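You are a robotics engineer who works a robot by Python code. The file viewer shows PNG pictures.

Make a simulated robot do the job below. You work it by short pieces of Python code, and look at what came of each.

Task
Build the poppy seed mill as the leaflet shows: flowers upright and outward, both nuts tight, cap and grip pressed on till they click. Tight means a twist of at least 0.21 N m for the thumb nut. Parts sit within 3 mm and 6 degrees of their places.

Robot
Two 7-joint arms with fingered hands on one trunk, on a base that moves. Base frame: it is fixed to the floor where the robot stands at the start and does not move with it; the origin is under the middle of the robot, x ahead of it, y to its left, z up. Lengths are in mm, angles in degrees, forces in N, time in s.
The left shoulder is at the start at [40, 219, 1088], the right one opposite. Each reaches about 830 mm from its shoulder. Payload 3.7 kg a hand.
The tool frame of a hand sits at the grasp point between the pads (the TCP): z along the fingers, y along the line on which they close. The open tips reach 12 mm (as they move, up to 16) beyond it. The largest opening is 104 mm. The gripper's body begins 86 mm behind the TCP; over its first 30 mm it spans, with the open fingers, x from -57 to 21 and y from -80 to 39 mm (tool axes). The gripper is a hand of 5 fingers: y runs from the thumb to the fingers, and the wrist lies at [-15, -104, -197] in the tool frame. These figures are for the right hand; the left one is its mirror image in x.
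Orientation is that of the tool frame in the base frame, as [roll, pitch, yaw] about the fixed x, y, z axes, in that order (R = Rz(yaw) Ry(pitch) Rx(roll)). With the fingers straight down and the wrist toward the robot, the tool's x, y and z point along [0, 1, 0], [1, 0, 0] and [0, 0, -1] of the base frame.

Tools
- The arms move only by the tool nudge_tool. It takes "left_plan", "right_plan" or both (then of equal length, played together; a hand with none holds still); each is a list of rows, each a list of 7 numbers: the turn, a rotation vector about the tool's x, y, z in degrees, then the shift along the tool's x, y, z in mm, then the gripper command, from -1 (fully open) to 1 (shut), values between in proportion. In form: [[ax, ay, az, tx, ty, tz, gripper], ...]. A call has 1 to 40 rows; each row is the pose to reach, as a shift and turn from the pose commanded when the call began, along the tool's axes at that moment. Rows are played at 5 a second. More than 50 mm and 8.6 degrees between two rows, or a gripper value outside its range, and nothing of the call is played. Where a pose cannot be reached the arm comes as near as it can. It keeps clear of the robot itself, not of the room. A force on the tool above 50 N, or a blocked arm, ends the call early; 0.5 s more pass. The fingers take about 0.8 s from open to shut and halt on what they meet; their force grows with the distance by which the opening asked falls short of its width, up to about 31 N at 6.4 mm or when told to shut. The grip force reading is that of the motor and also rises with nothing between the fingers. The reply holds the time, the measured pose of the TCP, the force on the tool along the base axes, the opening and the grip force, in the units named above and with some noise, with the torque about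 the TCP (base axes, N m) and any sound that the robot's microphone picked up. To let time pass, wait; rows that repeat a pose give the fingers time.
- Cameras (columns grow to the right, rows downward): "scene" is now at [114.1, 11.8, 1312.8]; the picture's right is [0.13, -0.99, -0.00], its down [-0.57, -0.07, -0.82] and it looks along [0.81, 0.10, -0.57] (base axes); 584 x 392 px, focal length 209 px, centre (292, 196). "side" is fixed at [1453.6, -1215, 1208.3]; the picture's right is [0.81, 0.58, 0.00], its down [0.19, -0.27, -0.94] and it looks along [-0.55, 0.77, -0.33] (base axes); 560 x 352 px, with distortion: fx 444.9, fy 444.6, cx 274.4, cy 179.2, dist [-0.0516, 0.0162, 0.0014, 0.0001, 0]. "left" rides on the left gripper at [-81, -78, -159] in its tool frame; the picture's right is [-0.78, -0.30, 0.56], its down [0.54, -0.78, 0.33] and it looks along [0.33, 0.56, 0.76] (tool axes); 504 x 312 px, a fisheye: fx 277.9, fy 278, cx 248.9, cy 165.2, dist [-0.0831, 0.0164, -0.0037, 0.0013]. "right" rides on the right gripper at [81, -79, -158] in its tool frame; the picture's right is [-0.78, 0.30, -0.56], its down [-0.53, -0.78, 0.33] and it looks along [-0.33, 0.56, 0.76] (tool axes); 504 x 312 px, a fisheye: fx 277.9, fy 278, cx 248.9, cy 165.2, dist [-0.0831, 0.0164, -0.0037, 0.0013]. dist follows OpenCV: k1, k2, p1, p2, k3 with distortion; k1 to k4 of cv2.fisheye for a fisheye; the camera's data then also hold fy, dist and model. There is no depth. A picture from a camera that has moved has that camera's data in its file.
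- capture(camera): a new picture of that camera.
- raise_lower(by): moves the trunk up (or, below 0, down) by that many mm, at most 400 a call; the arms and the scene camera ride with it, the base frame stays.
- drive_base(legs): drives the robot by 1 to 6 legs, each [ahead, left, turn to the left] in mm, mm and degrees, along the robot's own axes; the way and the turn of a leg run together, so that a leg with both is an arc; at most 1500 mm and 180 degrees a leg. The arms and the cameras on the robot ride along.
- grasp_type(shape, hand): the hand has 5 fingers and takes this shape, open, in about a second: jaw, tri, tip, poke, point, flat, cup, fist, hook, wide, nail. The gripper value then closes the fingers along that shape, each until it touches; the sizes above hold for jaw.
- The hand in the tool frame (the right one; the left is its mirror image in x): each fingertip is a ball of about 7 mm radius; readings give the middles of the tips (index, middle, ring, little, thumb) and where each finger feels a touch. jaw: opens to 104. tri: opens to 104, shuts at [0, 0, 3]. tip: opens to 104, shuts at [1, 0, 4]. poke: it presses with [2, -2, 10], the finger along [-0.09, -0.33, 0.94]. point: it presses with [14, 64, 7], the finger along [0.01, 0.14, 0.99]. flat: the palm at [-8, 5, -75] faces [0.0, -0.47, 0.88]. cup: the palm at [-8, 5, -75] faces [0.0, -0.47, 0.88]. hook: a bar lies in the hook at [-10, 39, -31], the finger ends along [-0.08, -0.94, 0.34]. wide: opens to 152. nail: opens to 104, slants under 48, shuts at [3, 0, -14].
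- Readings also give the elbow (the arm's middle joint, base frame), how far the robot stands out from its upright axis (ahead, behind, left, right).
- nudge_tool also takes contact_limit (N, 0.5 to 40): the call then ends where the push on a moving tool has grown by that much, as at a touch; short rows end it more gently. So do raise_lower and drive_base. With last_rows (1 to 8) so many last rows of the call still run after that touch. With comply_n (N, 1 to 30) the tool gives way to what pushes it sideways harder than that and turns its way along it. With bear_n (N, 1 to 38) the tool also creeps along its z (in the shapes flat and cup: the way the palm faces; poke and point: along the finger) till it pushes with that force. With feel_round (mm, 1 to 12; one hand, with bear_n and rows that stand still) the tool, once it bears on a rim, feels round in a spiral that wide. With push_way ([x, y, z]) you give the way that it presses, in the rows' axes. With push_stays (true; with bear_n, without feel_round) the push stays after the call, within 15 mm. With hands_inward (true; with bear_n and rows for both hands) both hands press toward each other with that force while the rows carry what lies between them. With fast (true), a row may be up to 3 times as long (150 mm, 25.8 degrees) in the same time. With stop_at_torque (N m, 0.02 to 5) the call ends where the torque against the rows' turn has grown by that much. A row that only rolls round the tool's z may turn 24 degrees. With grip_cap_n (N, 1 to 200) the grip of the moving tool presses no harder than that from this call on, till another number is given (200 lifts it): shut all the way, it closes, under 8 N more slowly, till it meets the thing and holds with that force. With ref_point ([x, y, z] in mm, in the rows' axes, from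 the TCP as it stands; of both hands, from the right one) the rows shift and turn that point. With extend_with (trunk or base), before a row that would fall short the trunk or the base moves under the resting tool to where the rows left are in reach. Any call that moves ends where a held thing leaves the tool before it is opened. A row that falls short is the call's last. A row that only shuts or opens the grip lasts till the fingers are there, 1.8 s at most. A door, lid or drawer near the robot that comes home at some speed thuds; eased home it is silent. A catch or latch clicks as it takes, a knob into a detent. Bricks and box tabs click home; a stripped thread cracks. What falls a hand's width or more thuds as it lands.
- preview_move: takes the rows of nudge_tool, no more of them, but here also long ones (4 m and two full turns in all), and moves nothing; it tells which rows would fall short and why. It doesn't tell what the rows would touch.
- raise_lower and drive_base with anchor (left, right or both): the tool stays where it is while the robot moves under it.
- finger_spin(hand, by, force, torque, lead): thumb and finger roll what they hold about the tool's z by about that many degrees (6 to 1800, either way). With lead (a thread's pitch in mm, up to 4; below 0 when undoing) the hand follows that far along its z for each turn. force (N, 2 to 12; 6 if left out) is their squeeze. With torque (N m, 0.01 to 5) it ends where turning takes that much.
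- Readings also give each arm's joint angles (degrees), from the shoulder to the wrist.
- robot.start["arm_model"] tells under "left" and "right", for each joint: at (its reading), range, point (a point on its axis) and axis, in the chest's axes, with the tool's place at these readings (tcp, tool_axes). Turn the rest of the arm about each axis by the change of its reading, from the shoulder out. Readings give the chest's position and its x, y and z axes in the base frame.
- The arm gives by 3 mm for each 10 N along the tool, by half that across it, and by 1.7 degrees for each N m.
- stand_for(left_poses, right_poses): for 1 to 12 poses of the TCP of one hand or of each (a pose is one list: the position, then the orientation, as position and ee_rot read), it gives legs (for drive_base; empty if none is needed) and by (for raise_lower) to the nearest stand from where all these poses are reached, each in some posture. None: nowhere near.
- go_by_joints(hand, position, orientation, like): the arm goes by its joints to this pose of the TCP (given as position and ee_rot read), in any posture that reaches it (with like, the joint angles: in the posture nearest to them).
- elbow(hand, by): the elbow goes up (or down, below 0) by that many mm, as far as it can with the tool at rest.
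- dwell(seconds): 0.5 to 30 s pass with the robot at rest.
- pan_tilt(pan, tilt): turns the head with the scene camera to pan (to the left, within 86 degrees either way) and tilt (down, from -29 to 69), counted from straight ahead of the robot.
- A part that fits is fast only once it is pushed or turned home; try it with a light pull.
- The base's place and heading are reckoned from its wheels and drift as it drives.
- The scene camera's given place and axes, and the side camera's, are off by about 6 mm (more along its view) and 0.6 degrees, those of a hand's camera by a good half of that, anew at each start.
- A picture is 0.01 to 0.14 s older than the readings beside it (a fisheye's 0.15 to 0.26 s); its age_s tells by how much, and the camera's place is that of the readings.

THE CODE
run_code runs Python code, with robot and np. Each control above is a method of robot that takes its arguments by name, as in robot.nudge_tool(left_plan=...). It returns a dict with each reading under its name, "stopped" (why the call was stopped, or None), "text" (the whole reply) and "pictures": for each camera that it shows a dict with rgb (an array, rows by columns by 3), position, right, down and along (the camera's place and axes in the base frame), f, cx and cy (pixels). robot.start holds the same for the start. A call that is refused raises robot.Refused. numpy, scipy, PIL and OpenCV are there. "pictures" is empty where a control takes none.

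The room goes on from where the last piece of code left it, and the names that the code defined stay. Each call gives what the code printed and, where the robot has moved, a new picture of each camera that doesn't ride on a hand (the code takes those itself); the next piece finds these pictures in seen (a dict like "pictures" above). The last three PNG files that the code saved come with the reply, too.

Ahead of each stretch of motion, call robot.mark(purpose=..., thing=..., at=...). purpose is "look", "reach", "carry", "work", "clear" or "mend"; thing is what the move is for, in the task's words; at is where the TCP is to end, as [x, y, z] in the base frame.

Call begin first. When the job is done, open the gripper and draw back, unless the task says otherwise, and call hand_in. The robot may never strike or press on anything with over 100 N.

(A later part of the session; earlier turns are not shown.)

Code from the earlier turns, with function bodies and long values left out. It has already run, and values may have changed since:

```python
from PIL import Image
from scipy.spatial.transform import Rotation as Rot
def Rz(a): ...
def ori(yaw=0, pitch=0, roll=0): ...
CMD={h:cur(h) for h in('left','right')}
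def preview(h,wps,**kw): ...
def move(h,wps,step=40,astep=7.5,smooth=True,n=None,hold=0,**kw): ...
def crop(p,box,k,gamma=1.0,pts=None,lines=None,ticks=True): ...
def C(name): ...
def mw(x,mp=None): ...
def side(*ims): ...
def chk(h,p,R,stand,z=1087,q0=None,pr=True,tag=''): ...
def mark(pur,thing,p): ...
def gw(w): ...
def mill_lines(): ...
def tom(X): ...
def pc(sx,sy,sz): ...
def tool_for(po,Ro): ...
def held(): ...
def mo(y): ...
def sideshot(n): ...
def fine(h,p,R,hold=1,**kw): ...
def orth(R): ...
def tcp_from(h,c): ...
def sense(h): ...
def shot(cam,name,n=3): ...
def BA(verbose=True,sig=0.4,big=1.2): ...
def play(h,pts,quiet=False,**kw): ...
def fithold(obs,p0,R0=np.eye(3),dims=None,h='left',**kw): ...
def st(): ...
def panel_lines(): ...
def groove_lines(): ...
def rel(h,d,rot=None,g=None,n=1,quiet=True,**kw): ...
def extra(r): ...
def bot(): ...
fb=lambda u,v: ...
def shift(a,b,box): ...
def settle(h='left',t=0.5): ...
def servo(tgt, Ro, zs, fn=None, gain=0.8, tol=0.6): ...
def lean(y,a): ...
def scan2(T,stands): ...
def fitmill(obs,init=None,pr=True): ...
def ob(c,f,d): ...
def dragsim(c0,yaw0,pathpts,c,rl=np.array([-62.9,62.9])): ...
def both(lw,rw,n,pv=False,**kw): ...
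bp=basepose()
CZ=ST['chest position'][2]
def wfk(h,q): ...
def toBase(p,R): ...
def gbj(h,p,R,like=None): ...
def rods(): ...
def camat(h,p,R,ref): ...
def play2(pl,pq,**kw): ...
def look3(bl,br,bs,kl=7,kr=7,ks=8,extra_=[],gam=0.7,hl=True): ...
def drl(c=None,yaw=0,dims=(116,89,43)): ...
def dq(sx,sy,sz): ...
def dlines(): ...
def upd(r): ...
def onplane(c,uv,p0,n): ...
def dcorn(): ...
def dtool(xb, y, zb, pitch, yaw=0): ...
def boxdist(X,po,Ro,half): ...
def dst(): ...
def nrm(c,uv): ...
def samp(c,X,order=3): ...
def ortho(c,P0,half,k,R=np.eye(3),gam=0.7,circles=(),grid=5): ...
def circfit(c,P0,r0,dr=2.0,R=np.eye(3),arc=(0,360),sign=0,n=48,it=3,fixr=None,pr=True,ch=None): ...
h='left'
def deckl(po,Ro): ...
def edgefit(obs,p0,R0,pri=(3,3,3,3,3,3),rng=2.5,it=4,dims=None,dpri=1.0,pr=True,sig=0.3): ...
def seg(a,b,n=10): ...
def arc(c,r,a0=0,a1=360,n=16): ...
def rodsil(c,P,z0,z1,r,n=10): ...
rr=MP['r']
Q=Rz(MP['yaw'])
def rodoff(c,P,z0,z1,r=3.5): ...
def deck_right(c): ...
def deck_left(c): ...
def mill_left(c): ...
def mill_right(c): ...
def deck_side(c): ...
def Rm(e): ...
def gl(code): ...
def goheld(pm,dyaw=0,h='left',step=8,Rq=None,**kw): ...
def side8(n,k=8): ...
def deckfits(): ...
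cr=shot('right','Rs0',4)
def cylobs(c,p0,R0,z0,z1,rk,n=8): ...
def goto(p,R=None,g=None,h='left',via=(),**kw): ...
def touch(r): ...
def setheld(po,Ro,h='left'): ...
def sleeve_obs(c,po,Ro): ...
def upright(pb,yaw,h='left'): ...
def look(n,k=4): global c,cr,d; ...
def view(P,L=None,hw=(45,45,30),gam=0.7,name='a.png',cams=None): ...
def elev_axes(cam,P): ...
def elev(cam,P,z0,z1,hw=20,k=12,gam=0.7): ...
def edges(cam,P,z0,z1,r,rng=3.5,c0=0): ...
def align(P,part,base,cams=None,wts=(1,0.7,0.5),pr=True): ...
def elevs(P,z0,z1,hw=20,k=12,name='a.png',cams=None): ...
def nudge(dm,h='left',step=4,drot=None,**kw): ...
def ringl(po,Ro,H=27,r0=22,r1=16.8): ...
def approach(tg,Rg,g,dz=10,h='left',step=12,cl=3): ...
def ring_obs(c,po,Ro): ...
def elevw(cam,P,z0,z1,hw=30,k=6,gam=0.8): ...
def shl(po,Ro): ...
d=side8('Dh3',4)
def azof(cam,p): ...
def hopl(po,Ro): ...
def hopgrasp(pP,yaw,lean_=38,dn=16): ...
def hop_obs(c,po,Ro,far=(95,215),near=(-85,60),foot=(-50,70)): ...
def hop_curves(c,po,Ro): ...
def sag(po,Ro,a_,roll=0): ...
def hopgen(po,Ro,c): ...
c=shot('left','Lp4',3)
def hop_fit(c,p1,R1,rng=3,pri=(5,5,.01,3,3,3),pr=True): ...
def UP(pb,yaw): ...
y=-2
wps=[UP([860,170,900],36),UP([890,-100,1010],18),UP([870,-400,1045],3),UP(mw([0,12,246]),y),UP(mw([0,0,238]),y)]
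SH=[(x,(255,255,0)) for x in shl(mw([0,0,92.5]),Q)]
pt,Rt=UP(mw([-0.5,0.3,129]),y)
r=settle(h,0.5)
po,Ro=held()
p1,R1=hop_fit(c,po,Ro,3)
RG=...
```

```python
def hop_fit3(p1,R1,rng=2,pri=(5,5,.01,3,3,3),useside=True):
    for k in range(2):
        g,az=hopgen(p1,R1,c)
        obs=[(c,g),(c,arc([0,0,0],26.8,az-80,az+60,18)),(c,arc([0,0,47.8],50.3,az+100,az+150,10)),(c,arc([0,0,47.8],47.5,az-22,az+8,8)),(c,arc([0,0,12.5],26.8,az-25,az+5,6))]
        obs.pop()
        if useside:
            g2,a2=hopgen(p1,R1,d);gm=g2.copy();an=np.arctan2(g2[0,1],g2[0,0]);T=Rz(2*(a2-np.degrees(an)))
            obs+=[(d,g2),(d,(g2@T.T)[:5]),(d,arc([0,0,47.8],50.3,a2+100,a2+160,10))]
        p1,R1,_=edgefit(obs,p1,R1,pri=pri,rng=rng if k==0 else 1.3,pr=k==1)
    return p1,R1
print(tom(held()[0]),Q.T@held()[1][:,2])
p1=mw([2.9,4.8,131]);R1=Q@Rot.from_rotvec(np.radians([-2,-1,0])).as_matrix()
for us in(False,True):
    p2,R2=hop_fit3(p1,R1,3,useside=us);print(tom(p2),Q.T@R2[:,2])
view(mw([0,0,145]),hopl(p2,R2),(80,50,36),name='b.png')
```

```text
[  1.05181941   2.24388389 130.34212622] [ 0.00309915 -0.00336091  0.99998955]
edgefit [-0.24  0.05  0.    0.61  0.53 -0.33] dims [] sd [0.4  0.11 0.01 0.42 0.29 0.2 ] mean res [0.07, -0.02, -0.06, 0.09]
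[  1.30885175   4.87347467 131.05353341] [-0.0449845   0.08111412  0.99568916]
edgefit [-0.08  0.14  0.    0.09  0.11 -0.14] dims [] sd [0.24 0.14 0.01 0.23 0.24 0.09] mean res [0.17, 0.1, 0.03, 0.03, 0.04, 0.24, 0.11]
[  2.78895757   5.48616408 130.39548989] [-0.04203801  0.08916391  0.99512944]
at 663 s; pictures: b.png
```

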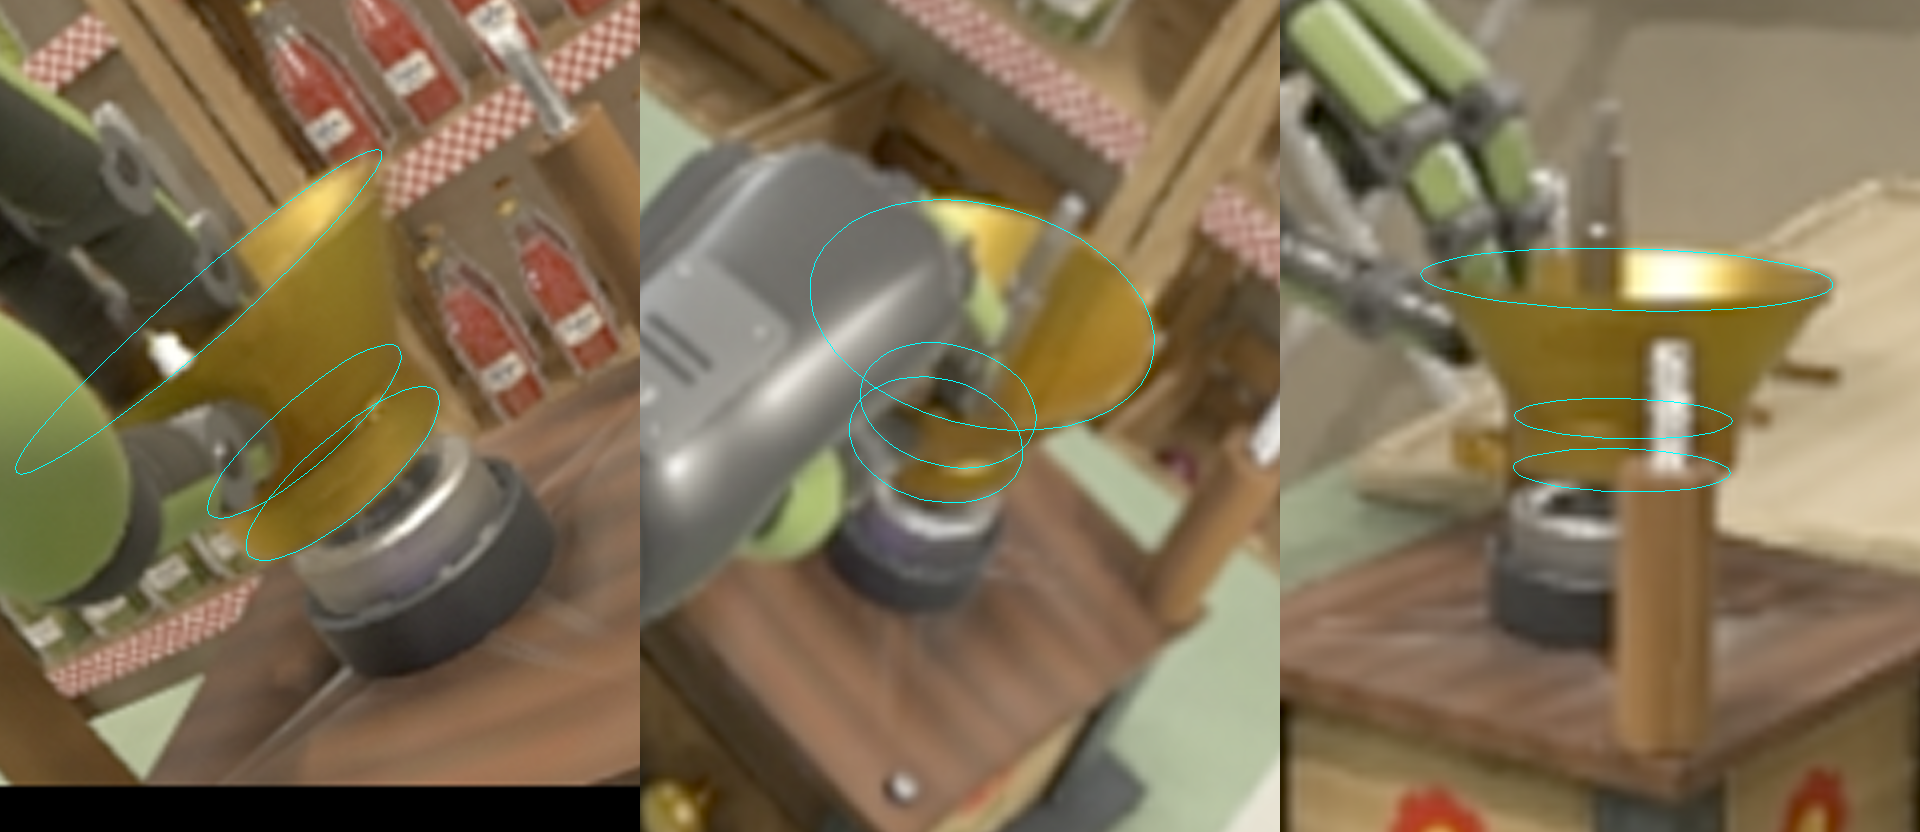

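```python
def hop_fit1(cam,p1,R1,rng=2,pri=(4,4,.01,2,2,2)):
    for k in range(2):
        g,az=hopgen(p1,R1,cam)
        obs=[(cam,g),(cam,arc([0,0,0],26.8,az-80,az+60,18)),(cam,arc([0,0,47.8],50.3,az+100,az+150,10)),(cam,arc([0,0,47.8],47.5,az-22,az+8,8))]
        p1,R1,_=edgefit(obs,p1,R1,pri=pri,rng=rng if k==0 else 1.3,pr=False)
    return p1,R1
pp,RR_=p2,R2;ims=[]
for i in range(8):
    cam=shot('left','tmp',1);pp,RR_=hop_fit1(cam,pp,RR_,3);print(i,tom(pp).round(1),(Q.T@RR_[:,2]).round(3))
    if i in(0,7): ims.append(crop(cam,(200,130,350,280),6,0.8,lines=hopl(pp,RR_)))
side(*ims).save('a.png')
```

```text
0 [  2.4   2.5 130.5] [-0.019  0.063  0.998]
1 [  2.    2.7 130.2] [-0.01   0.061  0.998]
2 [  1.9   2.5 130.2] [-0.009  0.06   0.998]
3 [  0.8   1.6 129.7] [0.014 0.009 1.   ]
4 [ -0.3   1.4 129.7] [0.027 0.001 1.   ]
5 [  0.7   2.5 129.7] [ 0.023 -0.009  1.   ]
6 [ -0.    2.2 129.7] [ 0.023 -0.004  1.   ]
7 [  0.3   2.  129.8] [0.022 0.007 1.   ]
at 672 s; pictures: a.png
```

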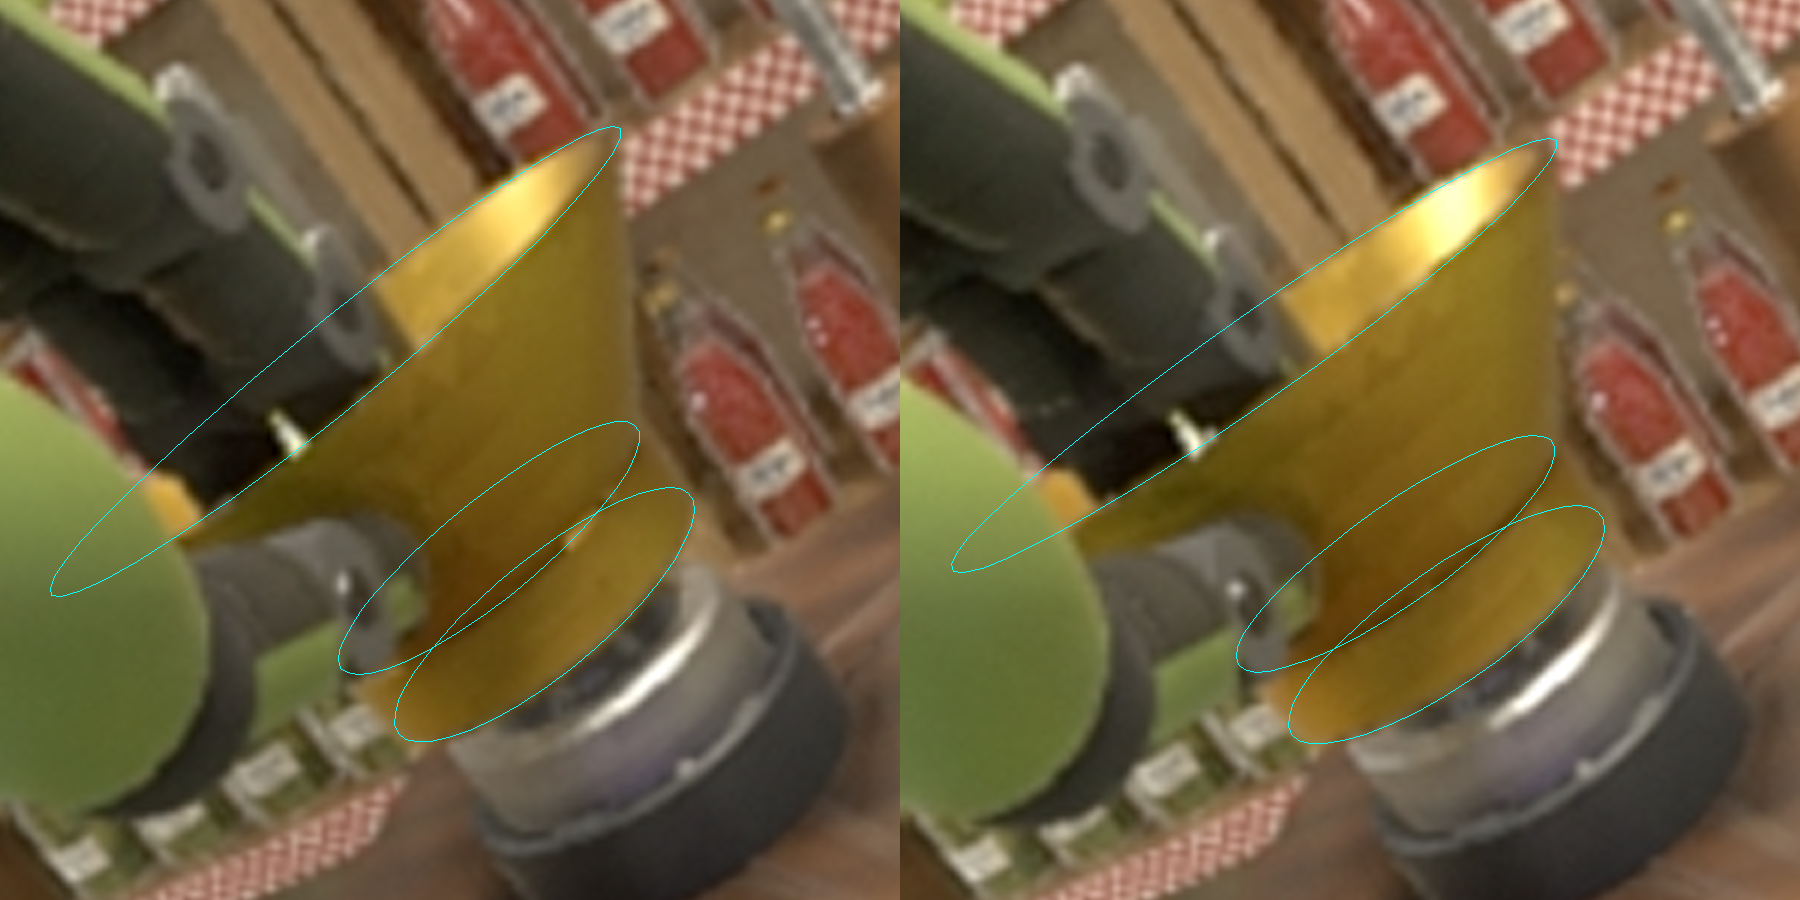

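```python
cam=shot('left','tmp',1);pp,RR_=hop_fit1(cam,pp,RR_,3);print(tom(pp).round(1),(Q.T@RR_[:,2]).round(3))
ax=Q.T@RR_[:,2]
if np.hypot(ax[0],ax[1])<0.04:
    e=np.array([0.2,0.5])-tom(pp)[:2];setheld(pp,RR_)
    r=nudge([e[0],e[1]*0.8,-4.5],step=3,contact_limit=2.5,quiet=True)
    cam=shot('left','tmp',1);cam=shot('left','tmp',1);pp,RR_=hop_fit1(cam,*held(),2.5);print(tom(pp).round(1),(Q.T@RR_[:,2]).round(3))
    if np.linalg.norm(tom(pp)[:2]-[0.2,0.5])<1.5:
        r=nudge([0,0,-18],step=2.5,contact_limit=2.5)
        print(tom(held()[0]))
look('p7',2)
pp,RR_=hop_fit1(c,*held(),3);print(tom(pp).round(1),(Q.T@RR_[:,2]).round(3))
view(mw([0,0,130]),None,(70,50,36),name='b.png')
elevs((0,0),85,180,hw=40,k=8)
```

```text
[  0.2   1.8 129.7] [0.026 0.005 1.   ]
held [ 0.1  -7.08 53.49] axis in tool [ 0.     0.796 -0.605]
[  0.2   2.2 124.7] [0.024 0.023 0.999]
[-1.00e-01  2.00e+00  1.25e+02] [0.022 0.023 0.999]
at 677 s; pictures: scene, side, b.png, a.png
```

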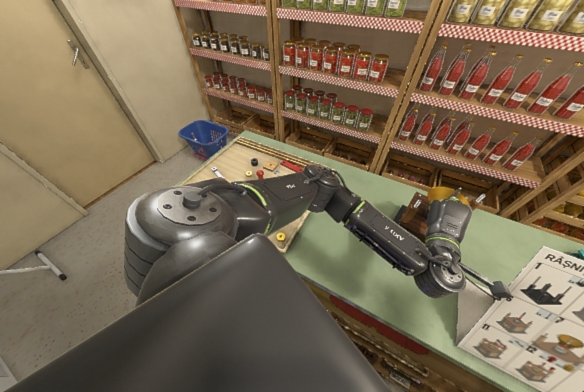

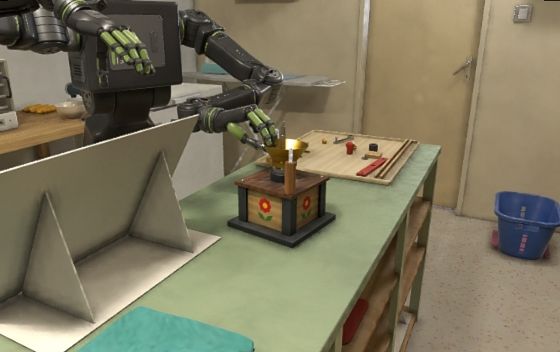

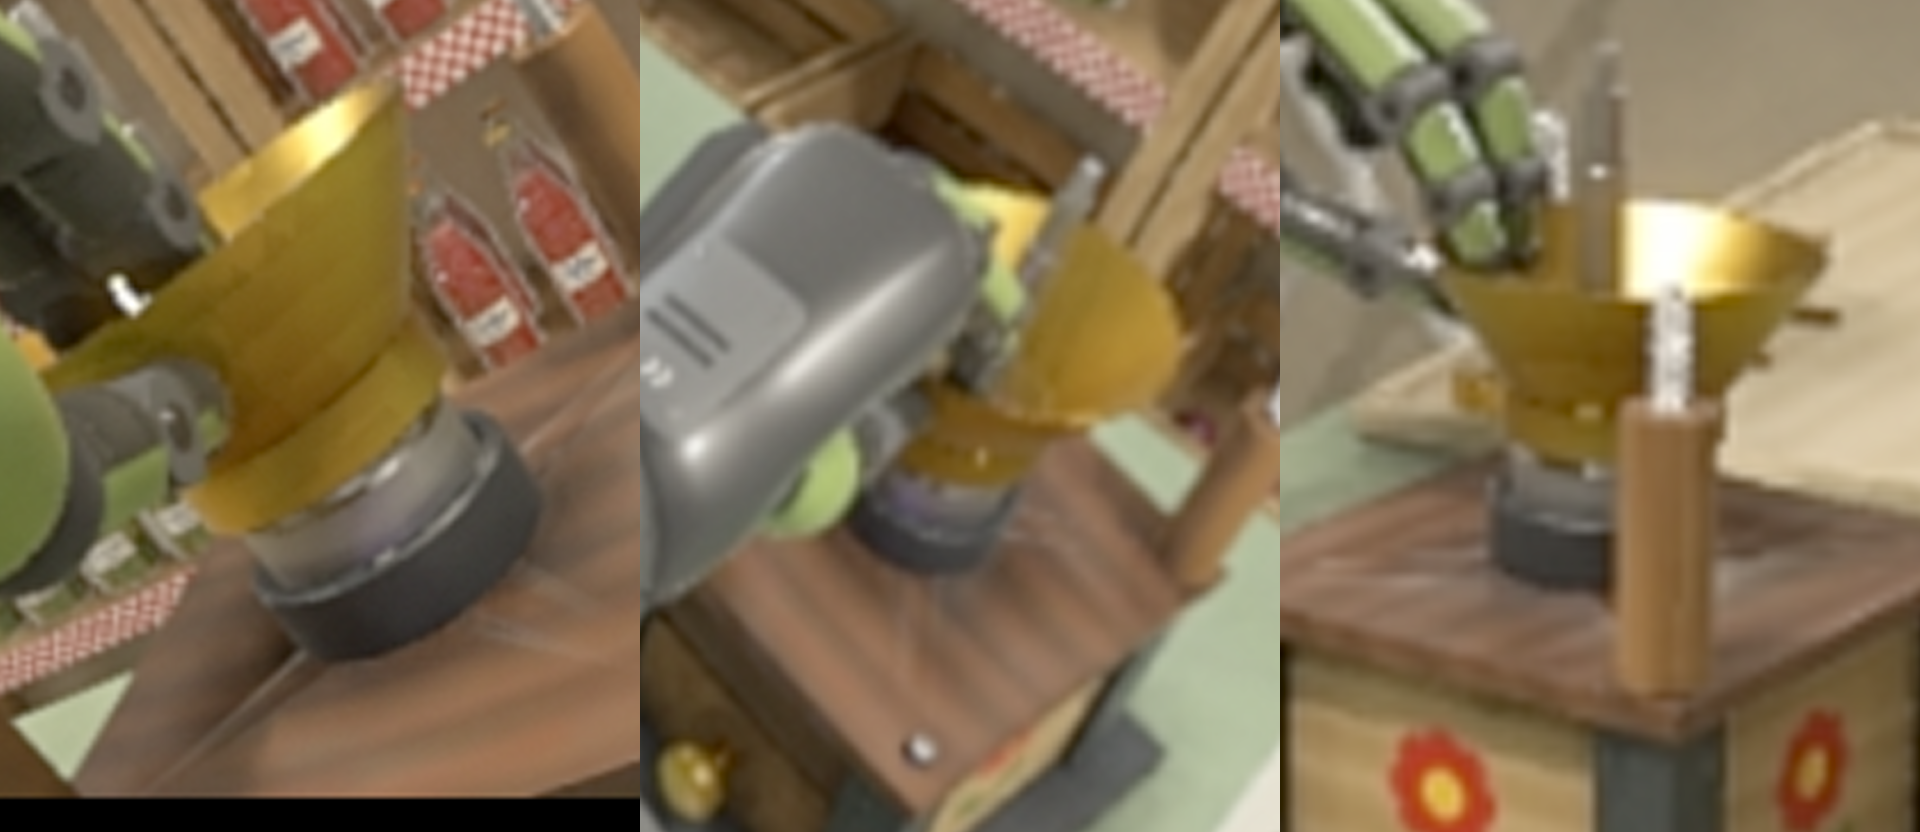

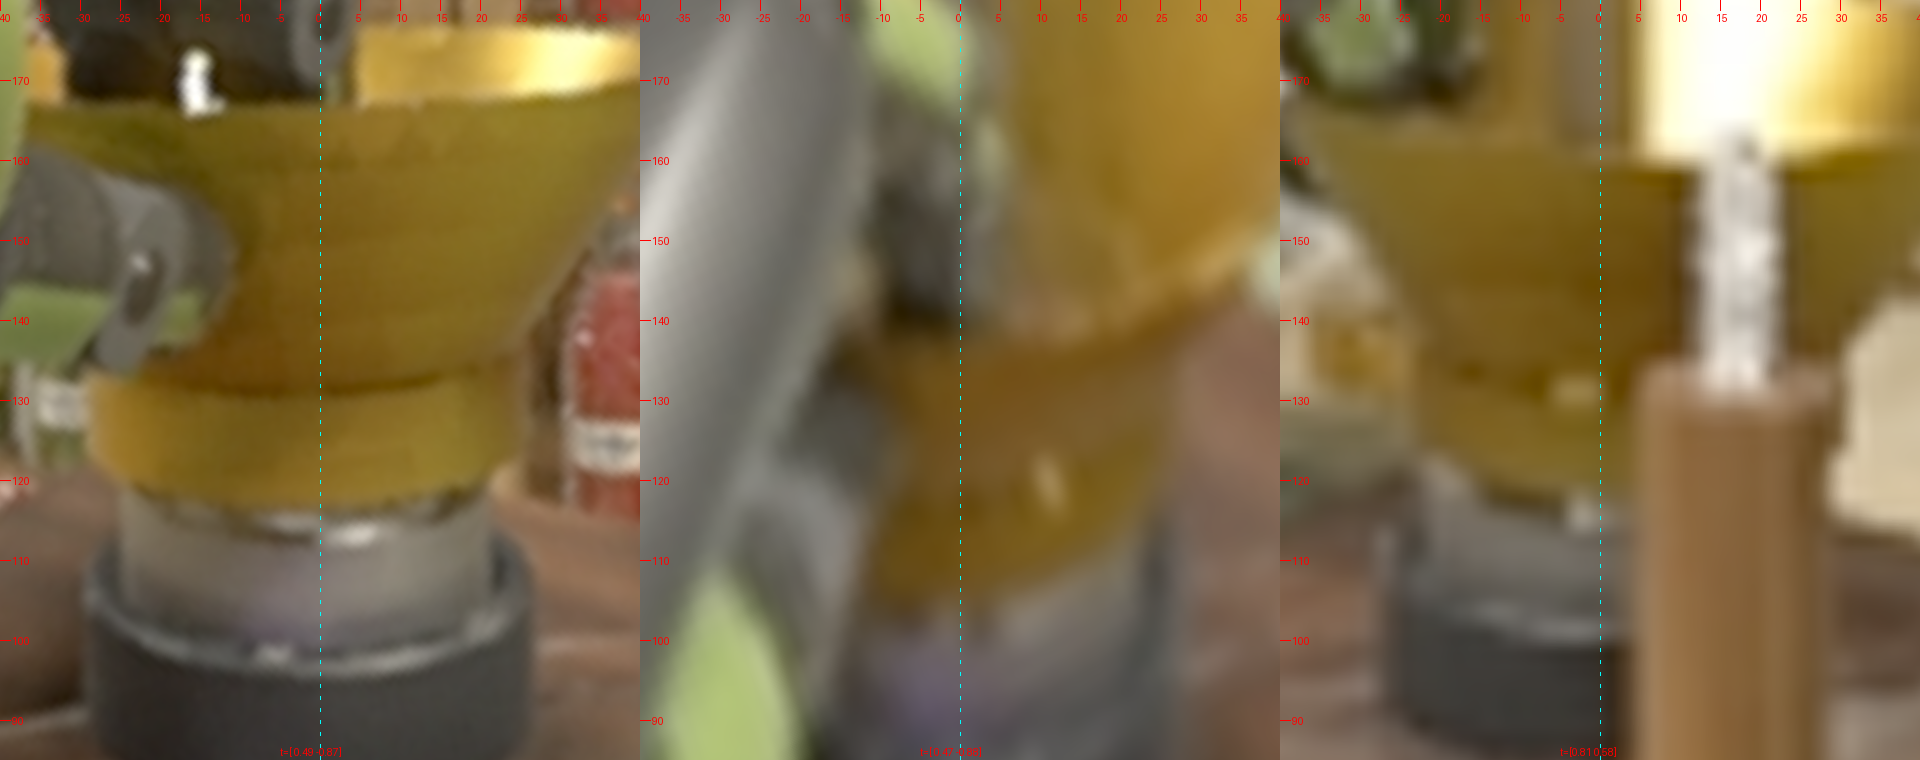

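```python
r=nudge([-2.4,-1.5,-0.5],step=3,contact_limit=2.5,quiet=True)
look('p8',2)
def sideoff():
    out=[]
    for z0,z1,rr_ in((146,152,35.5),(152,158,39.5)): out.append(edges(d,(0,0),z0,z1,rr_,rng=5,c0=1.5))
    return out
print(sideoff(),edges(c,(0,0),124,130,26.8,rng=3,c0=-1.5),edges(c,(0,0),112,116,22.7,rng=3,c0=-1.5))
elevs((0,0),85,180,hw=40,k=8)
```

```text
[(np.float64(2.700000000000621), np.float64(36.50000000000052)), (np.float64(0.9500000000006494), np.float64(39.75000000000056))] (np.float64(0.3500000000004775), np.float64(27.150000000000386)) (np.float64(-0.09999999999958575), np.float64(23.10000000000033))
at 681 s; pictures: scene, side, a.png
```

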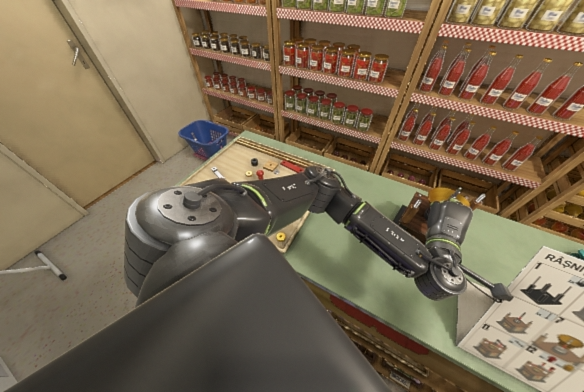

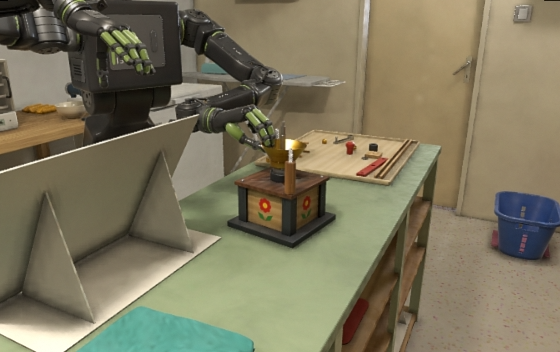

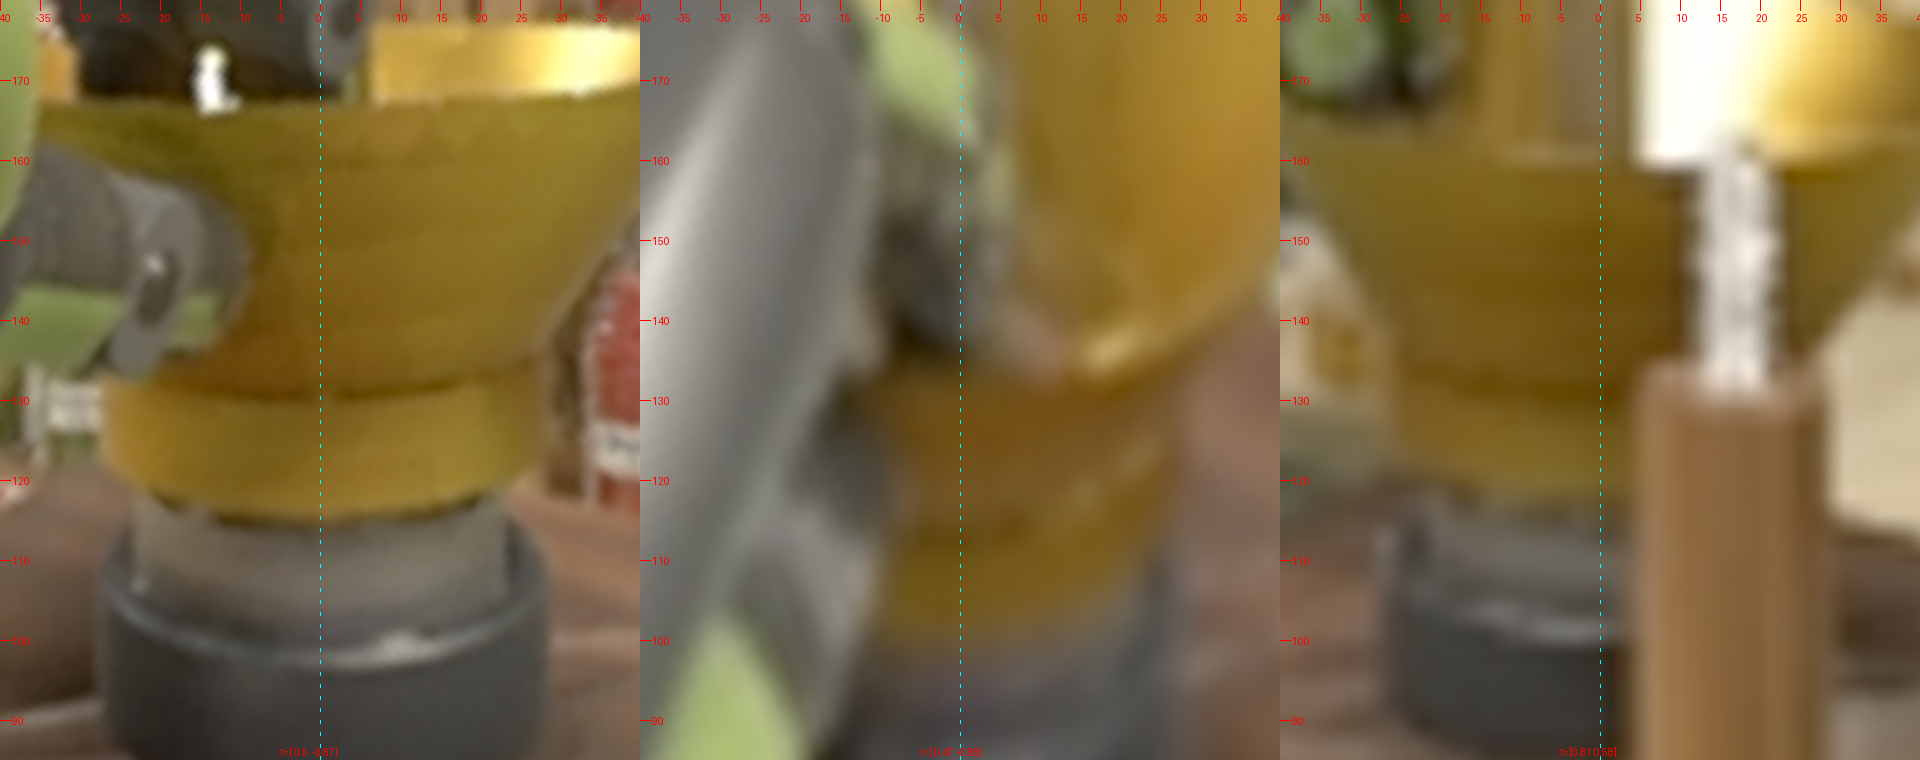

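```python
r=nudge([-0.3,0,-16.5],step=2.5,contact_limit=2.5)
print(tom(held()[0]))
look('p9',2)
pp,RR_=hop_fit1(c,*held(),3);print(tom(pp).round(1),(Q.T@RR_[:,2]).round(3))
view(mw([0,0,125]),None,(70,50,36),name='b.png')
elevs((0,0),85,180,hw=40,k=8)
```

```text
left t 684.8 pos [ 794.7 -595.5  944.8] err [0. 0. 0.] rot err [0. 0. 0.] F [ 0.   0.3 -0.2] T [ 0.01  0.07 -0.01] w 2.7 gf 14.1 q [58.7, 14.9, -92.7, 92.7, -27.5, -101.9, 99.3]
  | stopped in row 7 (left hand): the force on the tool changed by as much as was asked; the commanded pose now lies on the row's line, as far along as the tool got
[ -2.50322758  -1.96085666 109.99434694]
[ -1.9  -1.  111.4] [-0.009 -0.004  1.   ]
at 686 s; pictures: scene, side, b.png, a.png
```

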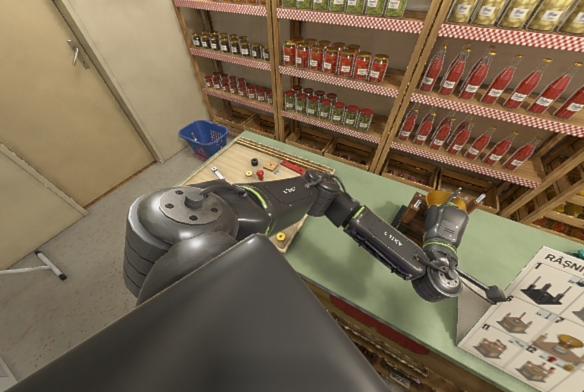

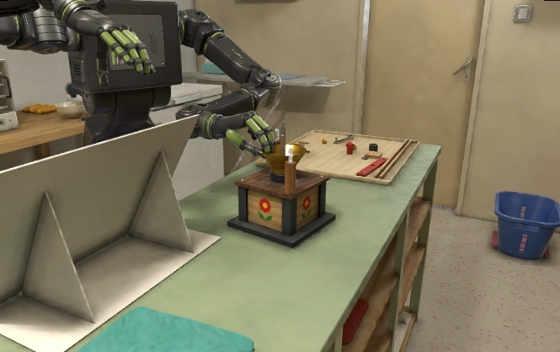

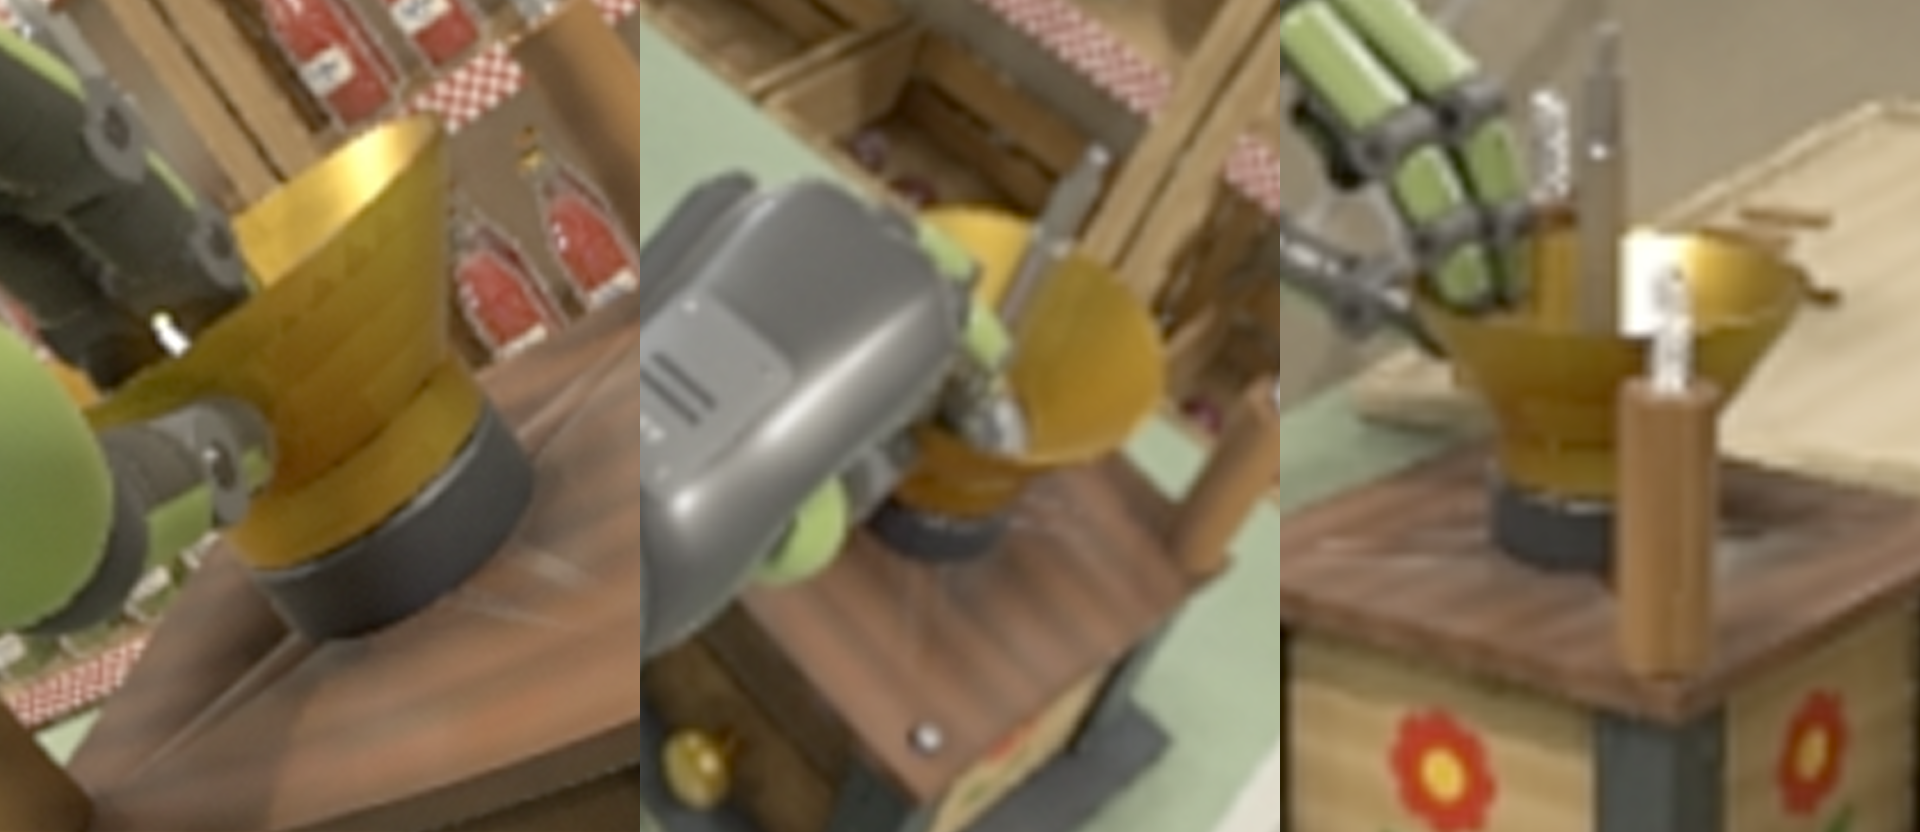

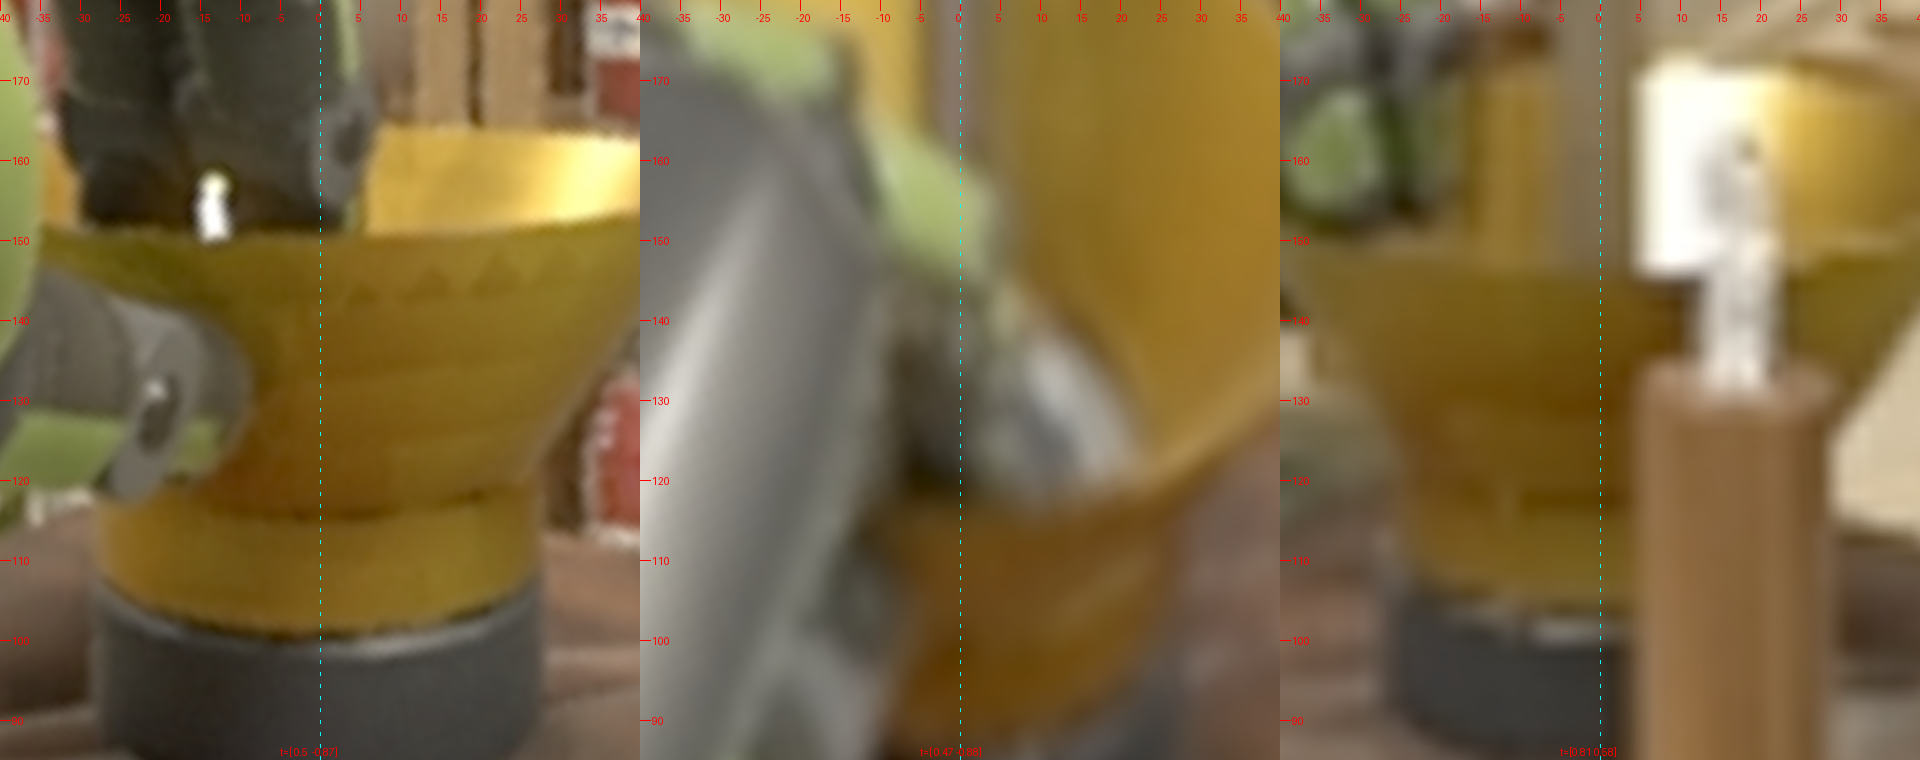

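```python
M0=np.array([923.6,-108,796.6]);RBr=Rz(-7.6)
ims=[ortho(C(n),M0,(50,115),8,R=RBr,gam=0.9,grid=10,circles=[(0,89.5,4.4),(0,0,6),(0,-89.5,4.4)]) for n in('Le2','Lh0')]
o_=Image.new('RGB',(ims[0].width,ims[0].height*2));o_.paste(ims[0],(0,0));o_.paste(ims[1],(0,ims[0].height));o_.save('a.png')
print(C('Le2')['position'],C('Lh0')['position'])
for z in(168,245): chk('left',mw([0,0,z]),ori(34.4),bp,z=CZ,tag='br %d'%z)
chk('left',M0,ori(-7.6),bp,z=CZ,tag='pick')
```

```text
[ 708.13609075 -233.6853775   964.60500132] [ 846.47273002  -78.77361298 1109.0061868 ]
br 168     left err 0 margin 24 [  95    3 -110   58   71  -91  114] elbow [ 650. -370. 1224.]
br 245     left err 0 margin 22 [ 105    2 -113   58   80  -93  110] elbow [ 641. -369. 1279.]
pick       left err 0 margin 65 [ 37  68 -54  67  67 -34  18] elbow [ 556.  -13. 1099.]
at 686 s; pictures: a.png
```

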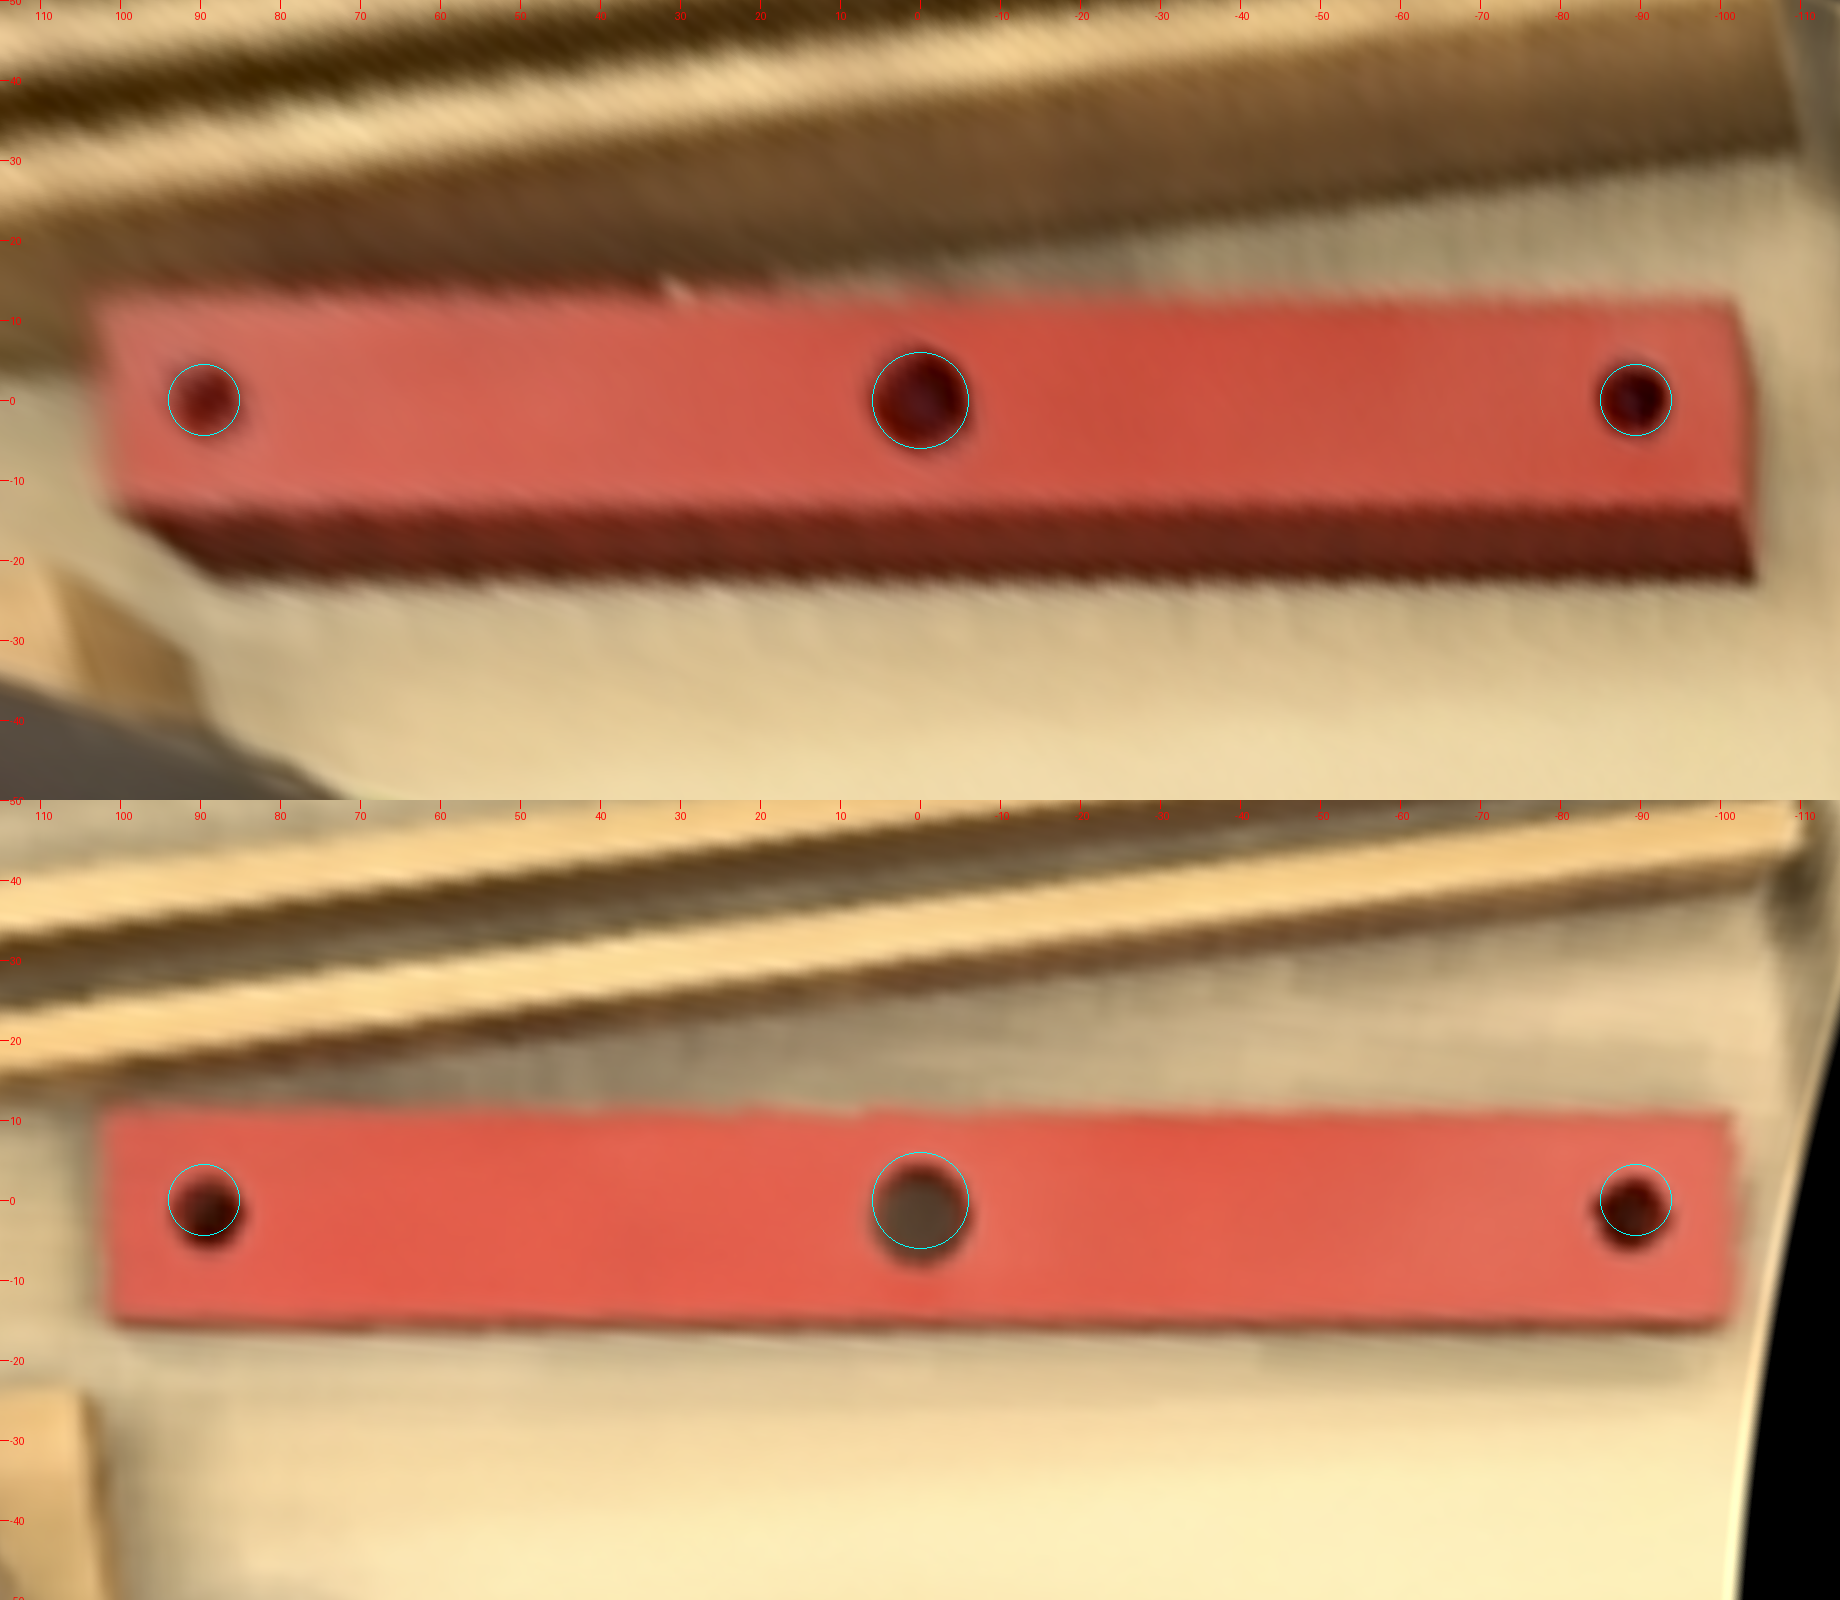

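```python
p,R=CMD[h];f=Rz(y)@[1,0,0];out=-np.sin(np.radians(42))*f+np.array([0,0,np.cos(np.radians(42))])
mark('clear','hopper',p+out*40+[0,0,70])
r=move(h,[(p,R,gw(26))],n=2,quiet=True)
r=move(h,[(p+out*36,R)],step=9,contact_limit=3,quiet=True)
if not r['stopped']:
    r=move(h,[(p+out*42+[0,0,65],ori(-4,45))],step=22,quiet=True)
    mark('reach','bridge',M0+[0,0,2])
    Rg=ori(-7.6)
    r=move(h,[([800,-470,1045],ori(-8,30)),([880,-260,960],ori(-7.6,10)),([918,-115,862],Rg,gw(24)),([920,-108,835],Rg)],step=38)
    settle(h,0.6)
look('b0',4)
ortho(c,M0,(50,115),8,R=RBr,gam=0.9,grid=10,circles=[(0,89,4.4),(0,0,6),(0,-89,4.4)]).save('a.png')
view(mw([0,0,140]),hopl(mw([0,0,110.3]),Q),(50,36),cams=(cr,d),name='b.png')
crop(c,(0,0,504,312),3,0.9).save('c.png')
```

```text
left t 695.4 pos [ 922.1 -108.1  832.2] err [ 2.1 -0.1 -2.8] rot err [-0.3 -0.1 -0.1] F [-0.9  0.6  0.3] T [-0.03  0.02  0.01] w 24.2 gf 0.2 q [50.0, 73.4, -70.7, 72.1, 71.1, -32.6, 22.7]
at 697 s; pictures: scene, side, a.png, b.png, c.png
```

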